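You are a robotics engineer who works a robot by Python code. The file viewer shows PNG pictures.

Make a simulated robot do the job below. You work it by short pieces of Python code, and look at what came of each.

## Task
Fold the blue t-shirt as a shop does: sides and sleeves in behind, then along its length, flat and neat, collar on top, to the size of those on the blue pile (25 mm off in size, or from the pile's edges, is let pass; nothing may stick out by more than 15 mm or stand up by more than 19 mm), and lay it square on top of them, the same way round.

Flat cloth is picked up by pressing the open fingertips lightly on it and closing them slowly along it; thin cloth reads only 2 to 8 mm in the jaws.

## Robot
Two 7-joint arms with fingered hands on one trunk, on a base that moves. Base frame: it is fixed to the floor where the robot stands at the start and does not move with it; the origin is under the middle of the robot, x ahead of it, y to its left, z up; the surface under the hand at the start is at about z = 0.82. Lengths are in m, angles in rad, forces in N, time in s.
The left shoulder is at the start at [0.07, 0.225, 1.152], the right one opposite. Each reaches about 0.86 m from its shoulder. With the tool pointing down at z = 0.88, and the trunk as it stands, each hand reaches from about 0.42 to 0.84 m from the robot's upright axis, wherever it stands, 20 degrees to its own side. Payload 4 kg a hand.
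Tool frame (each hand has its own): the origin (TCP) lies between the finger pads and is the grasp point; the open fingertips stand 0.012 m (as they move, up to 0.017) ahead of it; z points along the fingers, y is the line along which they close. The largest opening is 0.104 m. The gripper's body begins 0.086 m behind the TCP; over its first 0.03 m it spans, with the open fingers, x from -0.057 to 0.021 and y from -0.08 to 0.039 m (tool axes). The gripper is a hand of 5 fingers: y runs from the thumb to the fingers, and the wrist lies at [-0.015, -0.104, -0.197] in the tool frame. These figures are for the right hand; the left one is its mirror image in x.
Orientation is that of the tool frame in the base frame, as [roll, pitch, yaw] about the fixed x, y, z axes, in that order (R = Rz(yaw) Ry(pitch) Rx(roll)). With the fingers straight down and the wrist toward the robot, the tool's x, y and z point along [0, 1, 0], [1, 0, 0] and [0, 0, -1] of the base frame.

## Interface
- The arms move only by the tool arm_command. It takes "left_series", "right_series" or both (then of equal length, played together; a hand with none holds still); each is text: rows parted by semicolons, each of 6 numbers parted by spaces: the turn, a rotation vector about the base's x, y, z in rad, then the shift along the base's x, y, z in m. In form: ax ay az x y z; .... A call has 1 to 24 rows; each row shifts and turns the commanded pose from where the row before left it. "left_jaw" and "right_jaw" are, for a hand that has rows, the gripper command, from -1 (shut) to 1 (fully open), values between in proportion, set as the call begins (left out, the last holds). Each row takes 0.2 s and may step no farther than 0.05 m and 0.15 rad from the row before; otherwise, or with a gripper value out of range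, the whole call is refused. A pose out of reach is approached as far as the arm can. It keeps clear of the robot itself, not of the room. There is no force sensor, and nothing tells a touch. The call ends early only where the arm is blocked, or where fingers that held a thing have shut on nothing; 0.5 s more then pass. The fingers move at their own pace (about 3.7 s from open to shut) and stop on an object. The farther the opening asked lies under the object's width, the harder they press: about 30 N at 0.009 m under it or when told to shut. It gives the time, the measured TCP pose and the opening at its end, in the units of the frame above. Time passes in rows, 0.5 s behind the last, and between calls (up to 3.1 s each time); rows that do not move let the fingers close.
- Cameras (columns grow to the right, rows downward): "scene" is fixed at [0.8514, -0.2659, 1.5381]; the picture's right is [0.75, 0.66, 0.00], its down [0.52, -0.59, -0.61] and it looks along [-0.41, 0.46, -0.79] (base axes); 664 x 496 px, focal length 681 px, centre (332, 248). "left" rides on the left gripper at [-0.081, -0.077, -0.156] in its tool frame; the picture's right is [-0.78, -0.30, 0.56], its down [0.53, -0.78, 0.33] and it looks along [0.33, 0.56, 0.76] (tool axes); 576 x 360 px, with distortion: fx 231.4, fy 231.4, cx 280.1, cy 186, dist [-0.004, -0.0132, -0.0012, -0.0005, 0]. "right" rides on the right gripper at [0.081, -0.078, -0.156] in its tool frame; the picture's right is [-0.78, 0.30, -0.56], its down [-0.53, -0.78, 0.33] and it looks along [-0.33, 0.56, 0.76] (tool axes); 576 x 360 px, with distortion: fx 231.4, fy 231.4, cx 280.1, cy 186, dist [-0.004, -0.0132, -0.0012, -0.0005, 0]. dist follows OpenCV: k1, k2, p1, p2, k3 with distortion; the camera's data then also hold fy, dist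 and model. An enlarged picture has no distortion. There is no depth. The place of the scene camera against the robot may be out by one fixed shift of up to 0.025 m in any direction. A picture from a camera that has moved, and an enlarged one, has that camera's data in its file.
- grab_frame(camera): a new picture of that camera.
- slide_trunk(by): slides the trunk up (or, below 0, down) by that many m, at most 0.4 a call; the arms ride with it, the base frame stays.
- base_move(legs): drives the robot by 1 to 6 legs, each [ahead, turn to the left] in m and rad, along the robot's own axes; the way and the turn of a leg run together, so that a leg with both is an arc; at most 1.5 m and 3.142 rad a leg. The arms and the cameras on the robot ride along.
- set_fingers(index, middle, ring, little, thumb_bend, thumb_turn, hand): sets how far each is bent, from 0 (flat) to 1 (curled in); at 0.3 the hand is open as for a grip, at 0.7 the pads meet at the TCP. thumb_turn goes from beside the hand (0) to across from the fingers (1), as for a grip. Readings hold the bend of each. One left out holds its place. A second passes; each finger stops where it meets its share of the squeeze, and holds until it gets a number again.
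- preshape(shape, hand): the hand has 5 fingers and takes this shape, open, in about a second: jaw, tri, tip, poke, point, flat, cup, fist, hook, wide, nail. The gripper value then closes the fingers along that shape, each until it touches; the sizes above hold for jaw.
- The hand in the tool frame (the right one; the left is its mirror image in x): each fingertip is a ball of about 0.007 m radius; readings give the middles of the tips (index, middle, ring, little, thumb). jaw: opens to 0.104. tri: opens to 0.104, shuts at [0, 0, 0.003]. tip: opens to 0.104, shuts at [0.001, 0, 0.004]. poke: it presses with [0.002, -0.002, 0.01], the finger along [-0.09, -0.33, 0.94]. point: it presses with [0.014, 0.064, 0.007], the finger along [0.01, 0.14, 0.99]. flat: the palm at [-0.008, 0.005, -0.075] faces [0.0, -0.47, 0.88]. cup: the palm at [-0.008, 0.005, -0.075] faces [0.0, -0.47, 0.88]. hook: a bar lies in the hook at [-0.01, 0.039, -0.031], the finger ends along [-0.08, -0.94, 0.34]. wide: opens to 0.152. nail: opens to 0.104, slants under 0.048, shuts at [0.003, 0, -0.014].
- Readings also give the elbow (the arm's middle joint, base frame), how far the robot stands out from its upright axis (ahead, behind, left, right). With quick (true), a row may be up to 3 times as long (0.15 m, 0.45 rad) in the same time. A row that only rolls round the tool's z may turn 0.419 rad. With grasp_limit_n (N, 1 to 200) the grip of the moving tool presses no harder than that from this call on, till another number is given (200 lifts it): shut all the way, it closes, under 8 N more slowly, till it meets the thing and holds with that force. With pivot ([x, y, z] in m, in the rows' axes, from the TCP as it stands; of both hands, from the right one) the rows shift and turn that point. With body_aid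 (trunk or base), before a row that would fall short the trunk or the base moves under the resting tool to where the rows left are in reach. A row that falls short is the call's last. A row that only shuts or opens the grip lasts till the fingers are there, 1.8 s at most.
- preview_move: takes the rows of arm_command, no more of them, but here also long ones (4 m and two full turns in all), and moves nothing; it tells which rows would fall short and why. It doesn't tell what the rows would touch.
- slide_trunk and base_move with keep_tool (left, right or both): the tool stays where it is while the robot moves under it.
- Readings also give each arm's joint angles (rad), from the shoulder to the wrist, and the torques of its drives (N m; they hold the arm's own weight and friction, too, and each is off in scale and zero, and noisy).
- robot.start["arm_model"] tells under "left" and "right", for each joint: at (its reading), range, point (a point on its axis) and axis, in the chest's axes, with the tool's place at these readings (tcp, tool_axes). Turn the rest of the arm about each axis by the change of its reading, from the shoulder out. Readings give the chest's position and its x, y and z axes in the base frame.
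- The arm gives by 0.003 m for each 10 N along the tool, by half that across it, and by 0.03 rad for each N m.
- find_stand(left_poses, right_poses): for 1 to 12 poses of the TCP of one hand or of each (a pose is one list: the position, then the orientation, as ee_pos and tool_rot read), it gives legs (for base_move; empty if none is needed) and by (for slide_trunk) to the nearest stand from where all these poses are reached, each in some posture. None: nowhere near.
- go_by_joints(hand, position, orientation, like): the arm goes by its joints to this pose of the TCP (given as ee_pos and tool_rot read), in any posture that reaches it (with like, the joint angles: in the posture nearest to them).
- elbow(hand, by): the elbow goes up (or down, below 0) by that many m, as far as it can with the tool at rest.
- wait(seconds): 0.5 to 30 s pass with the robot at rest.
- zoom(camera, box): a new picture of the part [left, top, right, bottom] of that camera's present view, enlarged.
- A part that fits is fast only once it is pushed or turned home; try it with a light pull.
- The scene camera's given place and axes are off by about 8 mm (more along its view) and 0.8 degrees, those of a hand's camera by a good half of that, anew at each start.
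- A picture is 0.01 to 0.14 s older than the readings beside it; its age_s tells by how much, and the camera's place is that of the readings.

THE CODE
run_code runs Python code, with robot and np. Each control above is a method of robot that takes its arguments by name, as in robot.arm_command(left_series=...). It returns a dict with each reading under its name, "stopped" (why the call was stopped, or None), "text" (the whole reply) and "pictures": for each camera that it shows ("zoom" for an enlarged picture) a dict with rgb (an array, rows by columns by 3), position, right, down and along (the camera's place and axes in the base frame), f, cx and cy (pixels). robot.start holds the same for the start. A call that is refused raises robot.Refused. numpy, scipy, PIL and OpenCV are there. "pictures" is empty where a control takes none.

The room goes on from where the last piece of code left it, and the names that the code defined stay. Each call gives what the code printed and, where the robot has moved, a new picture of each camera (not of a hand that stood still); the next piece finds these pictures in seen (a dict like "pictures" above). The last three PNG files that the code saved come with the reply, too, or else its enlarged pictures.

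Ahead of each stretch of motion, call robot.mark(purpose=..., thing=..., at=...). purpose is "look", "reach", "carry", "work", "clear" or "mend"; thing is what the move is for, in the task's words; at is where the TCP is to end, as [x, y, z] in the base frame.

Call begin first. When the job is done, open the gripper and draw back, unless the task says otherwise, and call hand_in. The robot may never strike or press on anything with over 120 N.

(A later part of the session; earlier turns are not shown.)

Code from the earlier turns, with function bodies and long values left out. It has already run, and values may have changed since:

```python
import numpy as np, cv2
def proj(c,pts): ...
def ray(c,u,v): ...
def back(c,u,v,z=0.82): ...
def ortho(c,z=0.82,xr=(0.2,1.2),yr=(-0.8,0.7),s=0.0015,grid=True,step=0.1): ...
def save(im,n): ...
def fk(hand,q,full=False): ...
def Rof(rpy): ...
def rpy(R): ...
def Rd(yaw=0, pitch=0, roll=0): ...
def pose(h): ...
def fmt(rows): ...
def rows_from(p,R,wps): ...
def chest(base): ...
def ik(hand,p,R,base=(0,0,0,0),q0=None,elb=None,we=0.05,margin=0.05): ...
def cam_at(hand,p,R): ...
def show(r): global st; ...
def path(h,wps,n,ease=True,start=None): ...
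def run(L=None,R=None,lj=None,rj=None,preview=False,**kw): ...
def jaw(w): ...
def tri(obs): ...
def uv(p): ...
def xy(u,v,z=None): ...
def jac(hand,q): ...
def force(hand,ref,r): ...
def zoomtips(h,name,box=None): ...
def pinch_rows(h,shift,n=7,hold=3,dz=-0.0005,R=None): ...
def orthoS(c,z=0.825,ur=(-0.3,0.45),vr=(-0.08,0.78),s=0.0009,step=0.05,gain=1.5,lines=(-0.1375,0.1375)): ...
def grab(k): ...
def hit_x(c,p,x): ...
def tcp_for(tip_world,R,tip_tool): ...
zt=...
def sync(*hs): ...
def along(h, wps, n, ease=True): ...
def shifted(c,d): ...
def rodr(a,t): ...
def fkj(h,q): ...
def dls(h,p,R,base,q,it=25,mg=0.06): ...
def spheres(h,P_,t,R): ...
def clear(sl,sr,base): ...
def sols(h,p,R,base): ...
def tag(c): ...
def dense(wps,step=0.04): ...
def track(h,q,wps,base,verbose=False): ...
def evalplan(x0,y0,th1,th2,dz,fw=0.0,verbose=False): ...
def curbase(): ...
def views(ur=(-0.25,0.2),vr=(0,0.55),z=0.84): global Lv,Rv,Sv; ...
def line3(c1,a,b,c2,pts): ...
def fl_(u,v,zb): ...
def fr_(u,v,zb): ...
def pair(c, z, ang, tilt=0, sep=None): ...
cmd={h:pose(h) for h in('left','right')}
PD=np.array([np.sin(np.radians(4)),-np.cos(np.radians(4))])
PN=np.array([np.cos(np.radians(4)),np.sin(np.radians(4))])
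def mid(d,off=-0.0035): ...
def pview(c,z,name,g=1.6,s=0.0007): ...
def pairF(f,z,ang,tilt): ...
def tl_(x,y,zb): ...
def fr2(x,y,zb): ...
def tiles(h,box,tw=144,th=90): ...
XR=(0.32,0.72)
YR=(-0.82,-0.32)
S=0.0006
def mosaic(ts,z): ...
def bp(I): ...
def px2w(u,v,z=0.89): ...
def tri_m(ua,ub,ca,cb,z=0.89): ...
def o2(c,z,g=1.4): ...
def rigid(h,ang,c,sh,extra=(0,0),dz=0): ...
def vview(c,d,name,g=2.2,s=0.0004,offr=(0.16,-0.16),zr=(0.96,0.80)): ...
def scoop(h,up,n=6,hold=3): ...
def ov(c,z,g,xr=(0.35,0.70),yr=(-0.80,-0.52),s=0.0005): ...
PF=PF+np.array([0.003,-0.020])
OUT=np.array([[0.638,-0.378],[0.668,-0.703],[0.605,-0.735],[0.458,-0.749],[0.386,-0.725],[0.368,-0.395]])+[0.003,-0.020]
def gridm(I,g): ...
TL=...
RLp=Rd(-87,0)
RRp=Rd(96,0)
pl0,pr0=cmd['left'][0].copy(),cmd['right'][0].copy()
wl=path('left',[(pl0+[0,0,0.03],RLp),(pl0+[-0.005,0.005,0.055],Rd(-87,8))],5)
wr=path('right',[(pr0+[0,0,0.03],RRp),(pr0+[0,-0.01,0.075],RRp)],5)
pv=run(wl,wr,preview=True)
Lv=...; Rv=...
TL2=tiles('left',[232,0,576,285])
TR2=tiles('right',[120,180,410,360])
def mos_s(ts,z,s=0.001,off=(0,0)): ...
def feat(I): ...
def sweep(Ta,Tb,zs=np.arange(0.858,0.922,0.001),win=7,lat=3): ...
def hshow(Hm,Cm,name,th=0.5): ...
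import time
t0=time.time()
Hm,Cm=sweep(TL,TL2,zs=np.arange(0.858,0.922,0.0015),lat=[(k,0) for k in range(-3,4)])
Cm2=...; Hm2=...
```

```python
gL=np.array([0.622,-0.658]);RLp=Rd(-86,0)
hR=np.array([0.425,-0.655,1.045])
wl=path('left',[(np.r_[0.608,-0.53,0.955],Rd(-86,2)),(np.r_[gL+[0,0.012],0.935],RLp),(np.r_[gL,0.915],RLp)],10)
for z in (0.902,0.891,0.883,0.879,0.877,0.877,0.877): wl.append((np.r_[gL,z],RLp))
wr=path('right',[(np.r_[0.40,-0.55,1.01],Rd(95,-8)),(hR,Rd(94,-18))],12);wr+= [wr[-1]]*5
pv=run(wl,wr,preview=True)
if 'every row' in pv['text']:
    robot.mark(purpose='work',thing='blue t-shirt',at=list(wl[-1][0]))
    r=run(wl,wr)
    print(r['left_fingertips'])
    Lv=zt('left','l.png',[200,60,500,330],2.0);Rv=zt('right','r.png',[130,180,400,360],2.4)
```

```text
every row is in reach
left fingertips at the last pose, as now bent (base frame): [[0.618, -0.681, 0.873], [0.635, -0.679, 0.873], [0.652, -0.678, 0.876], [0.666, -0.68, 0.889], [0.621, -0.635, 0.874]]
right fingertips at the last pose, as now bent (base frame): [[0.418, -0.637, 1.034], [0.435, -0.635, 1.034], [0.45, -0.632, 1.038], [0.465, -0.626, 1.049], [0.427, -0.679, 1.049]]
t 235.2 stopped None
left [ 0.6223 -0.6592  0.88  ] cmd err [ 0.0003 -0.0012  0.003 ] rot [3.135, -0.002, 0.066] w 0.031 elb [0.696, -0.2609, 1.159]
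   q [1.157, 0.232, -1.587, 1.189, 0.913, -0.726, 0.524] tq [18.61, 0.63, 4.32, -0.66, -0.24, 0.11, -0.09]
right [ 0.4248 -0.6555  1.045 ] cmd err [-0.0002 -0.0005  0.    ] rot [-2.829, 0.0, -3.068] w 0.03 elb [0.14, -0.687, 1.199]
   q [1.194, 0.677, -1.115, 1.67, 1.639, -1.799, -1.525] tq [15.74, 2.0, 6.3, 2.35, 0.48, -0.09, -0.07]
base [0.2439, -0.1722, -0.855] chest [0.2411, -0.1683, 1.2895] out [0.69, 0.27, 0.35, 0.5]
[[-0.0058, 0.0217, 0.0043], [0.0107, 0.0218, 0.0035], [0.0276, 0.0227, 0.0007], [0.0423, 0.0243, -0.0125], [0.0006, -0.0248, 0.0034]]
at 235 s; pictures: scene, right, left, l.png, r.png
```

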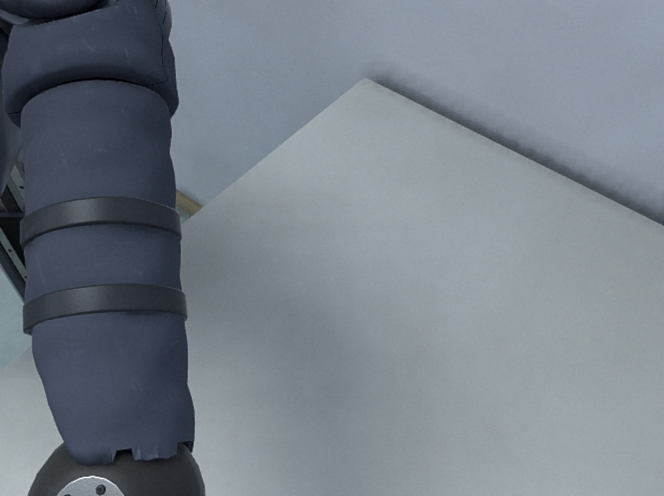

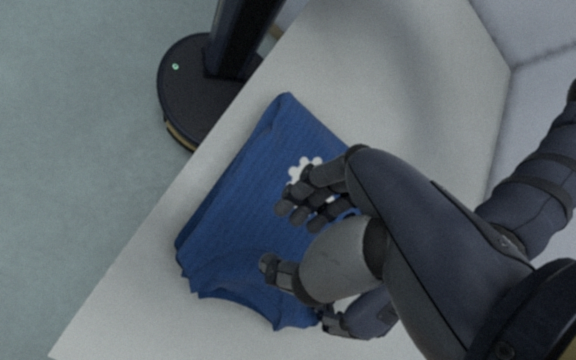

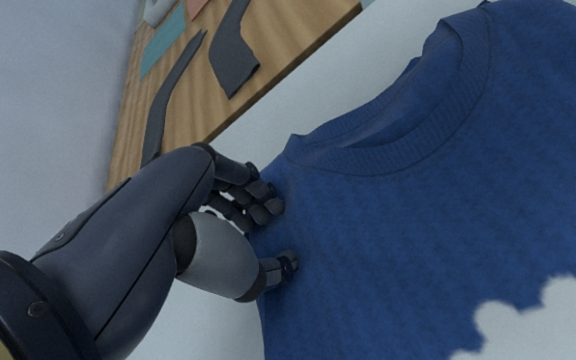

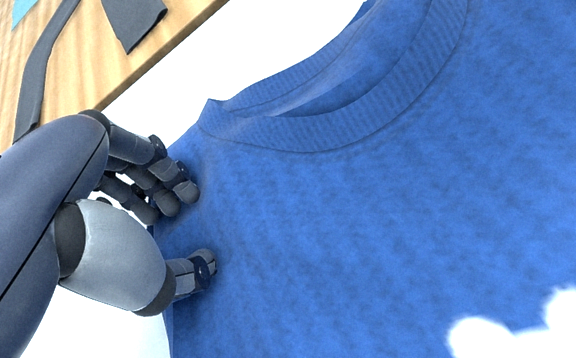

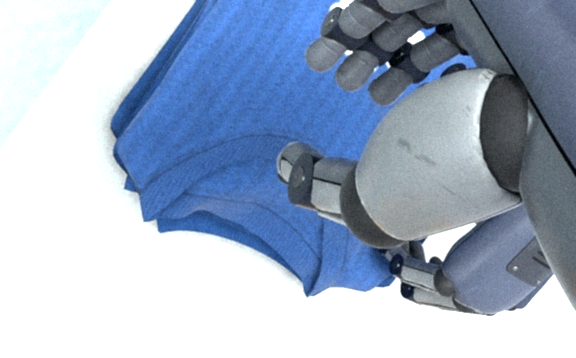

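```python
pl0=cmd['left'][0].copy()
wl=path('left',[(pl0+[0,0,0.035],RLp),(pl0+[0.012,0.012,0.10],Rd(-86,-8))],6)
robot.mark(purpose='clear',thing='blue t-shirt',at=list(wl[-1][0]))
r=run(wl,None)
TL3=tiles('left',[270,60,576,360]);TR3=tiles('right',[160,85,400,345])
A,X,Y=mosaic(TL3,0.885);B,_,_=mosaic(TR3,0.885)
save(gridm(A,2.0),'l.png');save(gridm(B,2.5),'r.png');print(TL3[0]['position'],TR3[0]['position'])
Hm3,Cm3=sweep(TL3,TR3,zs=np.arange(0.858,0.922,0.0015),lat=[(int(round(k*0.4)),int(round(-k*0.92))) for k in range(-6,7,1)]);hshow(Hm3,Cm3,'p.png',0.45)
```

```text
t 236.8 stopped None
left [ 0.634  -0.6461  0.9766] cmd err [ 0.     -0.0001 -0.0004] rot [-3.002, -0.002, 0.07] w 0.03 elb [0.714, -0.268, 1.216]
   q [1.339, 0.26, -1.527, 1.267, 1.155, -1.018, 0.429] tq [23.79, 0.62, 7.56, 0.14, -0.25, 0.57, -0.04]
right [ 0.4252 -0.6561  1.0448] cmd err [ 0.0002 -0.0011 -0.0002] rot [-2.831, 0.0, -3.068] w 0.03 elb [0.139, -0.687, 1.199]
   q [1.192, 0.677, -1.117, 1.67, 1.637, -1.798, -1.525] tq [15.68, 1.91, 6.45, 2.25, 0.45, -0.07, -0.07]
base [0.2439, -0.1722, -0.855] chest [0.2415, -0.1691, 1.2903] out [0.69, 0.27, 0.36, 0.5]
[ 0.5493 -0.5965  1.1417] [ 0.3461 -0.6883  1.2179]
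at 237 s; pictures: scene, left, l.png, r.png, p.png
```

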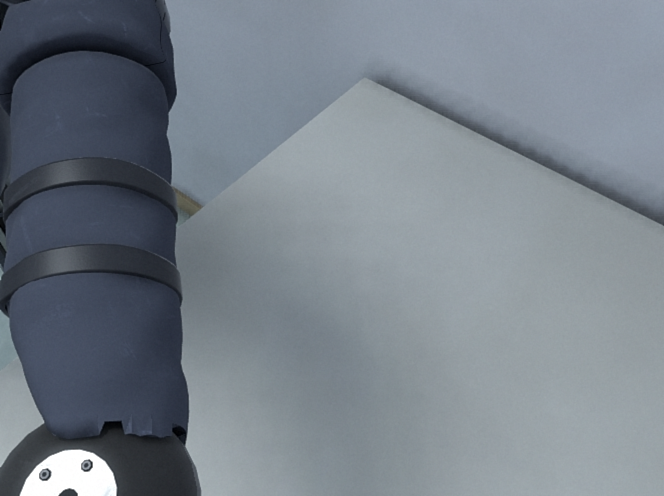

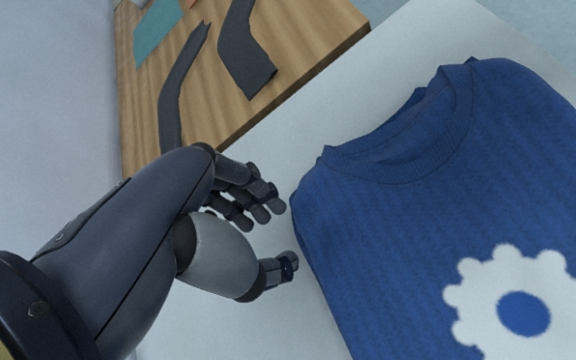

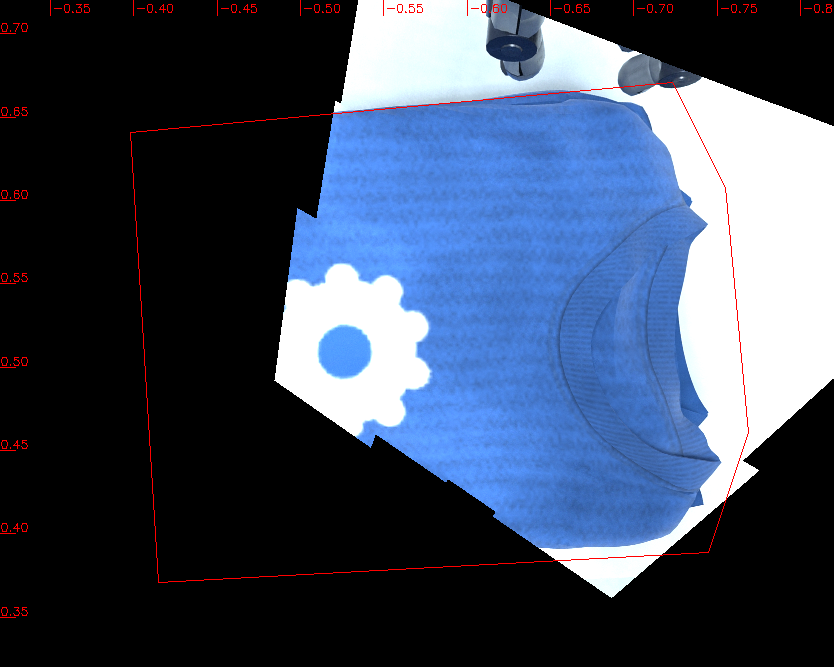

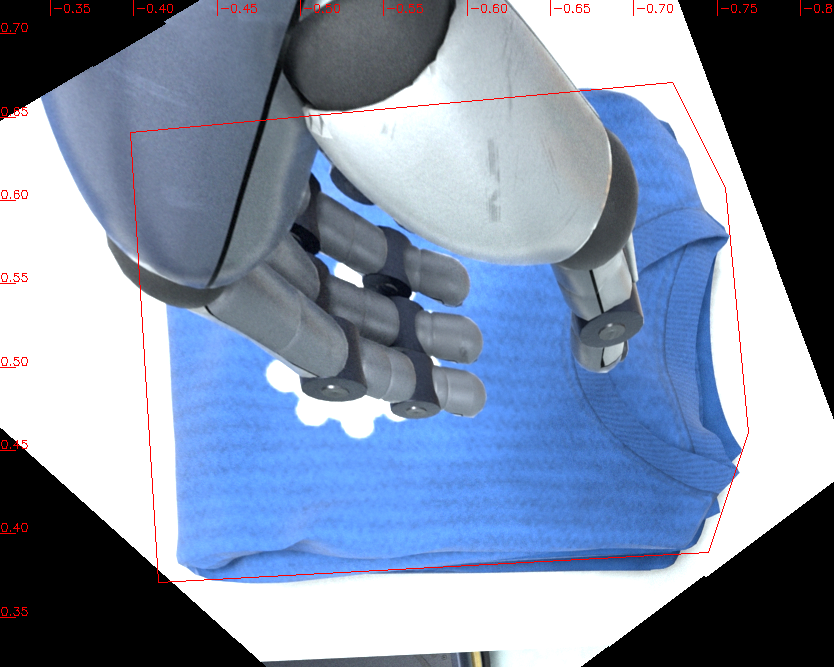

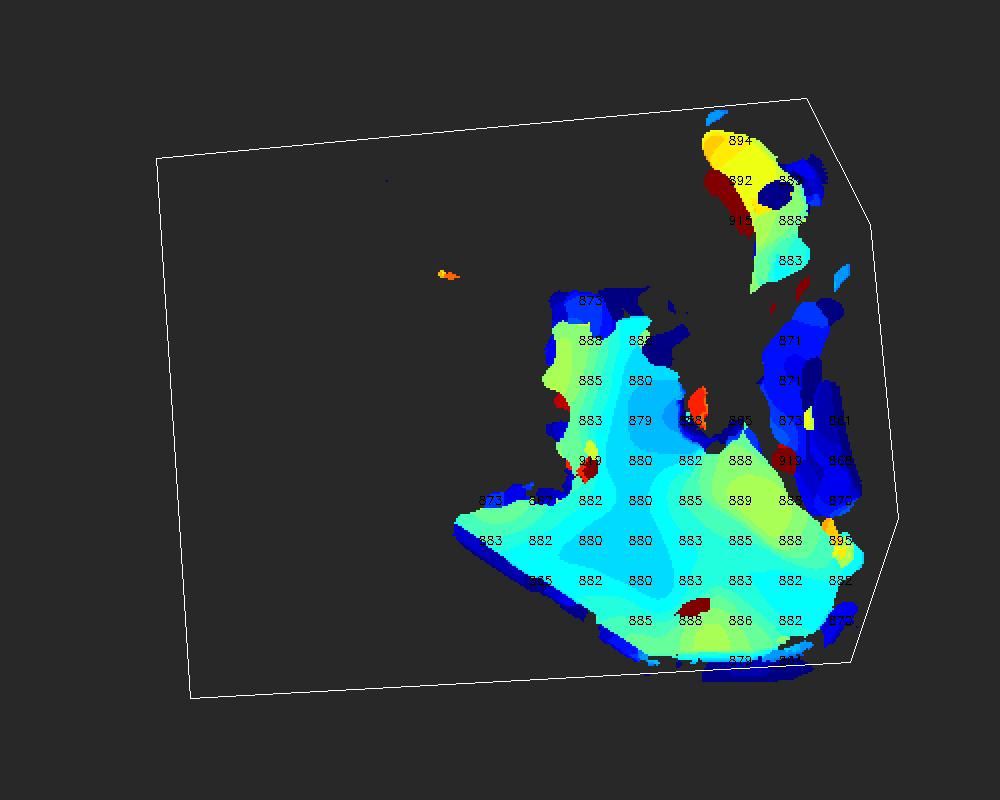

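```python
hL=np.array([0.64,-0.47,1.085]);hR=np.array([0.42,-0.60,1.095])
wl=path('left',[(hL,Rd(-86,-15))],11);wr=path('right',[(hR,Rd(94,-24))],11)
pv=run(wl,wr,preview=True)
if 'every row' in pv['text']:
    robot.mark(purpose='clear',thing='blue t-shirt',at=list(hL))
    r=run(wl,wr,1,1)
    TL4=tiles('left',[260,0,576,320]);TR4=tiles('right',[130,80,390,360])
    A,X,Y=mosaic(TL4,0.878);B,_,_=mosaic(TR4,0.878)
    save(gridm(A,2.0),'l.png');save(gridm(B,2.5),'r.png');print(TL4[0]['position'],TR4[0]['position'])
    Hm4,Cm4=sweep(TL4,TL3,zs=np.arange(0.858,0.922,0.0015),lat=[(k,0) for k in range(-3,4)]);hshow(Hm4,Cm4,'p.png',0.5)
```

```text
every row is in reach
left fingertips at the last pose, as now bent (base frame): [[0.636, -0.491, 1.075], [0.653, -0.49, 1.075], [0.67, -0.489, 1.079], [0.684, -0.494, 1.09], [0.639, -0.447, 1.088]]
right fingertips at the last pose, as now bent (base frame): [[0.413, -0.583, 1.082], [0.429, -0.582, 1.082], [0.445, -0.578, 1.086], [0.46, -0.57, 1.096], [0.421, -0.623, 1.102]]
t 239.5 stopped None
left [ 0.6403 -0.4705  1.084 ] cmd err [ 0.0003 -0.0005 -0.001 ] rot [-2.88, -0.002, 0.073] w 0.095 elb [0.781, -0.138, 1.276]
   q [1.504, 0.714, -1.456, 1.934, 1.337, -1.333, 0.586] tq [19.32, 1.01, 7.8, -1.65, -0.27, 0.39, -0.03]
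right [ 0.42   -0.6013  1.0945] cmd err [ 0.     -0.0013 -0.0005] rot [-2.726, 0.005, -3.073] w 0.0947 elb [0.145, -0.695, 1.238]
   q [1.342, 0.684, -1.203, 1.913, 1.7, -1.766, -1.257] tq [14.31, 1.38, 6.44, 0.82, 0.41, 0.0, -0.11]
base [0.2439, -0.1722, -0.855] chest [0.2418, -0.1693, 1.2911] out [0.57, 0.27, 0.49, 0.49]
[ 0.5569 -0.4418  1.2546] [ 0.3398 -0.6143  1.2696]
at 241 s; pictures: scene, right, left, l.png, r.png, p.png
```

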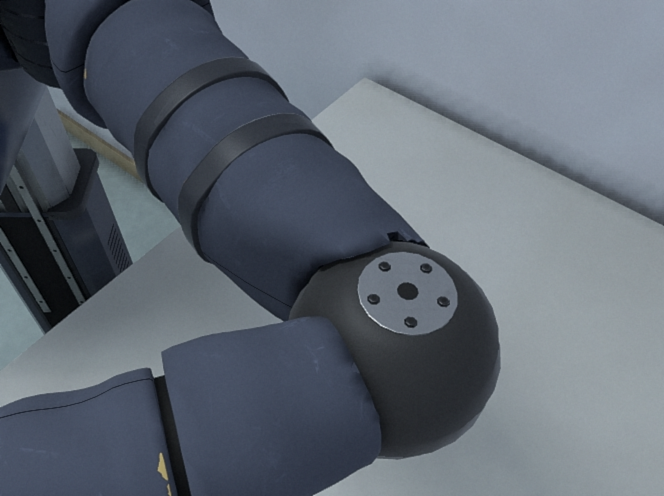

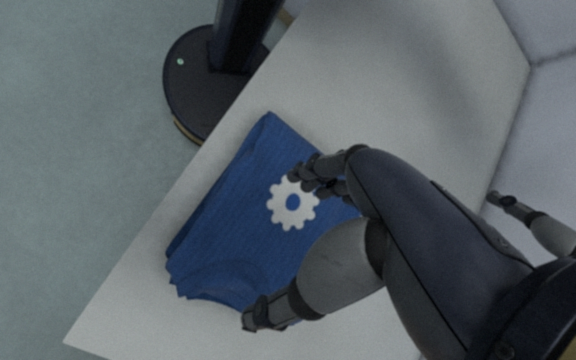

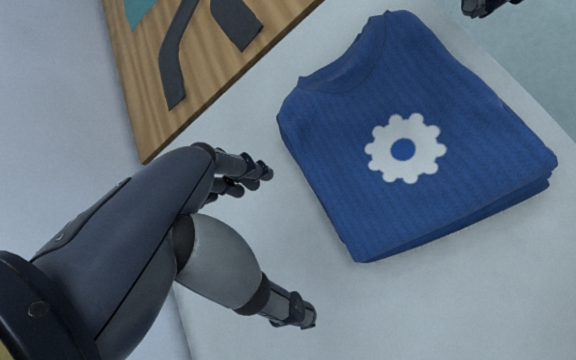

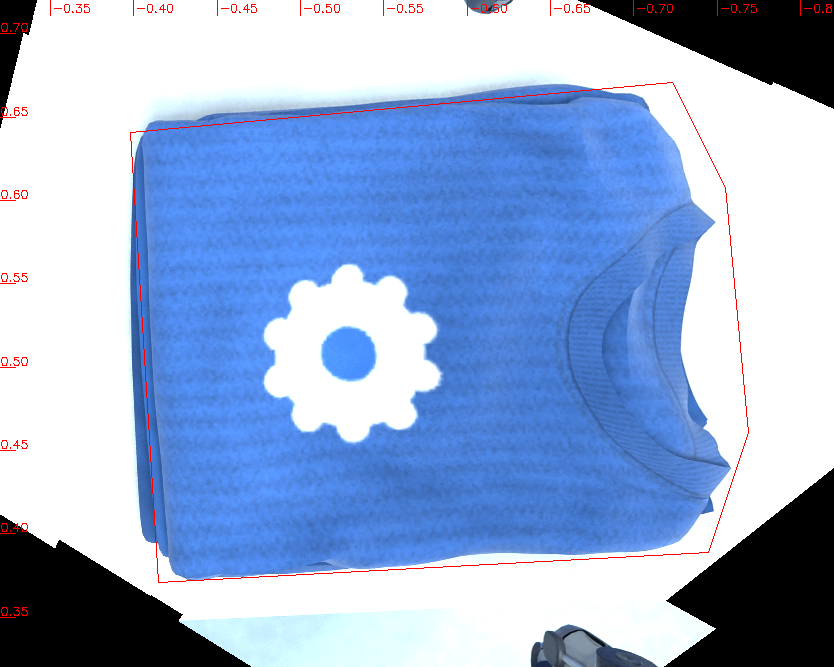

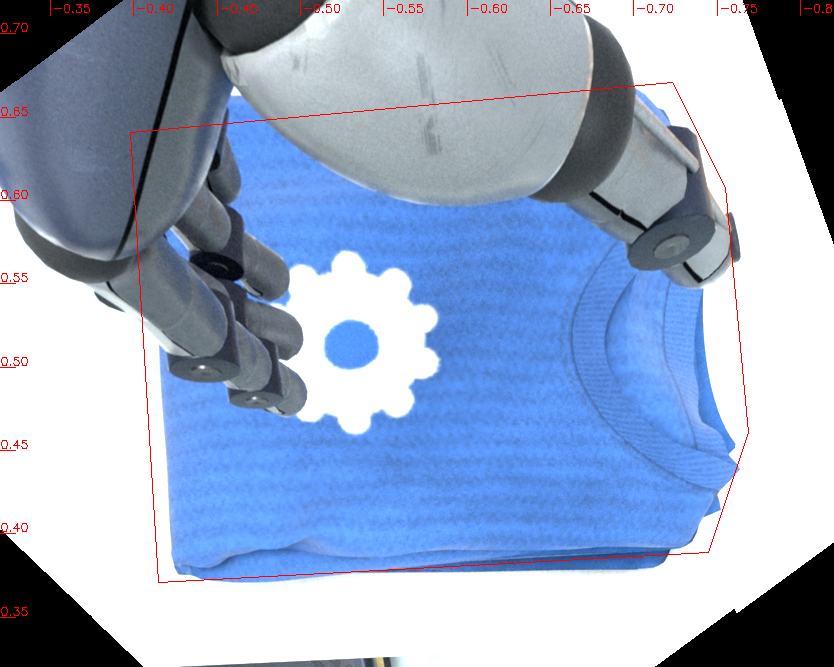

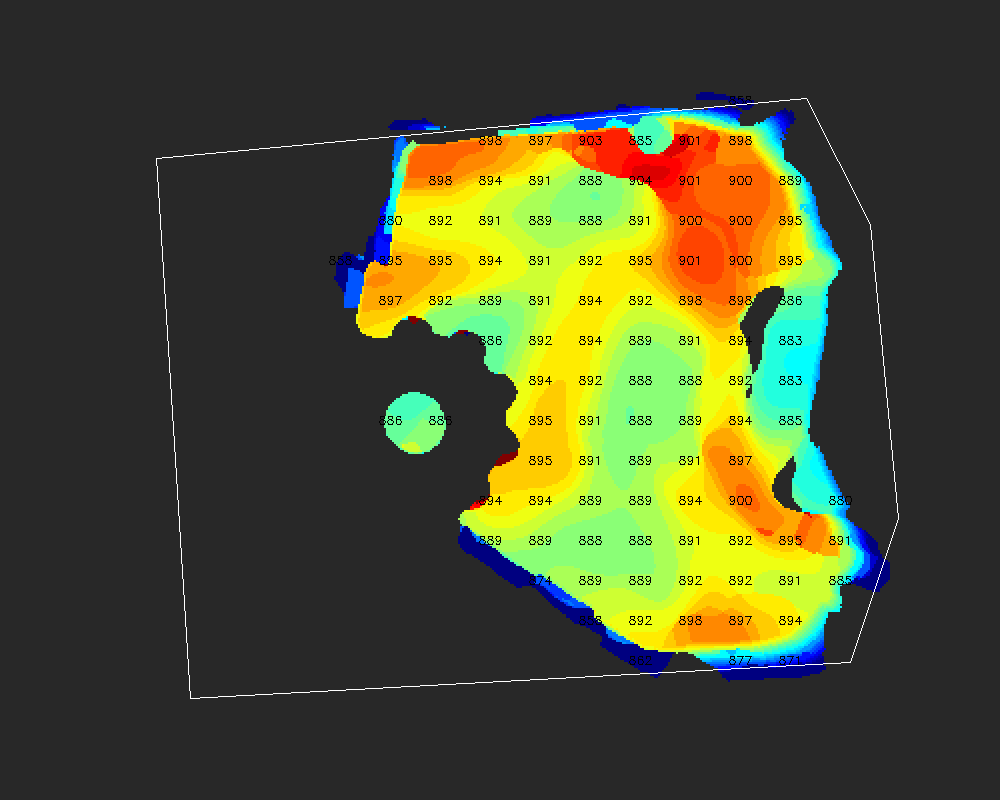

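```python
L1=zt('left','l.png',[345,0,425,55],2.2)
R1=zt('right','r.png',[150,245,230,315],2.8)
for n,ua,ub in [('hem near',(713,511),(720,510)),('near tip',(731,467),(739,469)),('collar base',(707,498),(717,493)),('pile near tip',(707,423),(735,444)),('near fold corner',(176,575),(176,569))]:
    p,e=tri_m(ua,ub,TL4[0],TR4[0],0.878);print(n,p.round(4),round(e,4),'d,off',round((p[:2]-PF)@PD,3),round((p[:2]-PF)@PN,3))
for n,u in [('fold mid',(146,330)),('far fold corner',(150,123)),('near fold corner',(175,576)),('far tip',(715,222)),('far edge',(560,85)),('near edge',(240,578)),('near edge sh',(600,554))]:
    p=px2w(*u,0.878);print(n,'d,off',round((p[:2]-PF)@PD,3),round((p[:2]-PF)@PN,3))
print('pile',[(round((o-PF)@PD,3),round((o-PF)@PN,3)) for o in OUT])
Z=zt('left','p.png',[250,0,576,290],1.7)
```

```text
hem near [ 0.4133 -0.7513  0.8758] 0.0034 d,off 0.339 -0.118
near tip [ 0.4389 -0.7641  0.8732] 0.0027 d,off 0.353 -0.093
collar base [ 0.4223 -0.7478  0.8774] 0.0061 d,off 0.336 -0.109
pile near tip [ 0.4604 -0.7698  0.8492] 0.0047 d,off 0.361 -0.072
near fold corner [ 0.3777 -0.4266  0.8819] 0.0021 d,off 0.012 -0.131
fold mid d,off 0.004 0.014
far fold corner d,off 0.015 0.138
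near fold corner d,off 0.011 -0.134
far tip d,off 0.349 0.055
far edge d,off 0.262 0.144
near edge d,off 0.049 -0.138
near edge sh d,off 0.266 -0.139
pile [(np.float64(0.002), np.float64(0.134)), (np.float64(0.329), np.float64(0.141)), (np.float64(0.356), np.float64(0.076)), (np.float64(0.36), np.float64(-0.072)), (np.float64(0.331), np.float64(-0.142)), (np.float64(0.0), np.float64(-0.137))]
at 244 s; pictures: l.png, r.png, p.png
```

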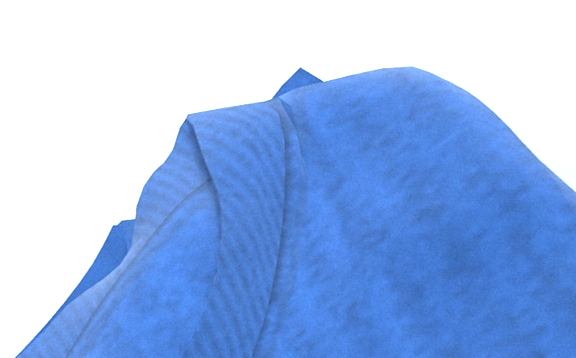

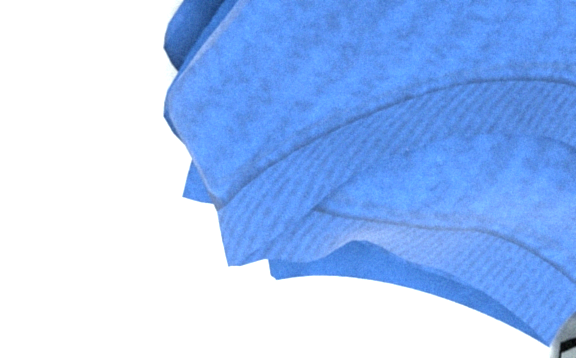

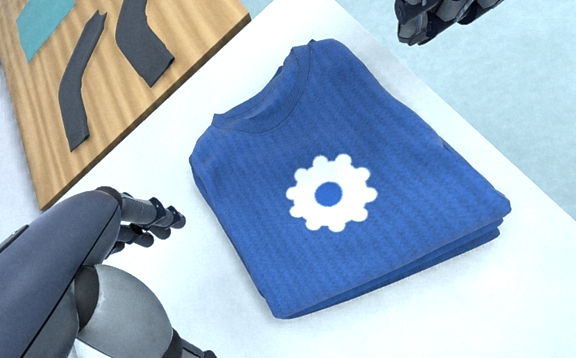

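Request:
hand_in()

```text
Handed in.
```

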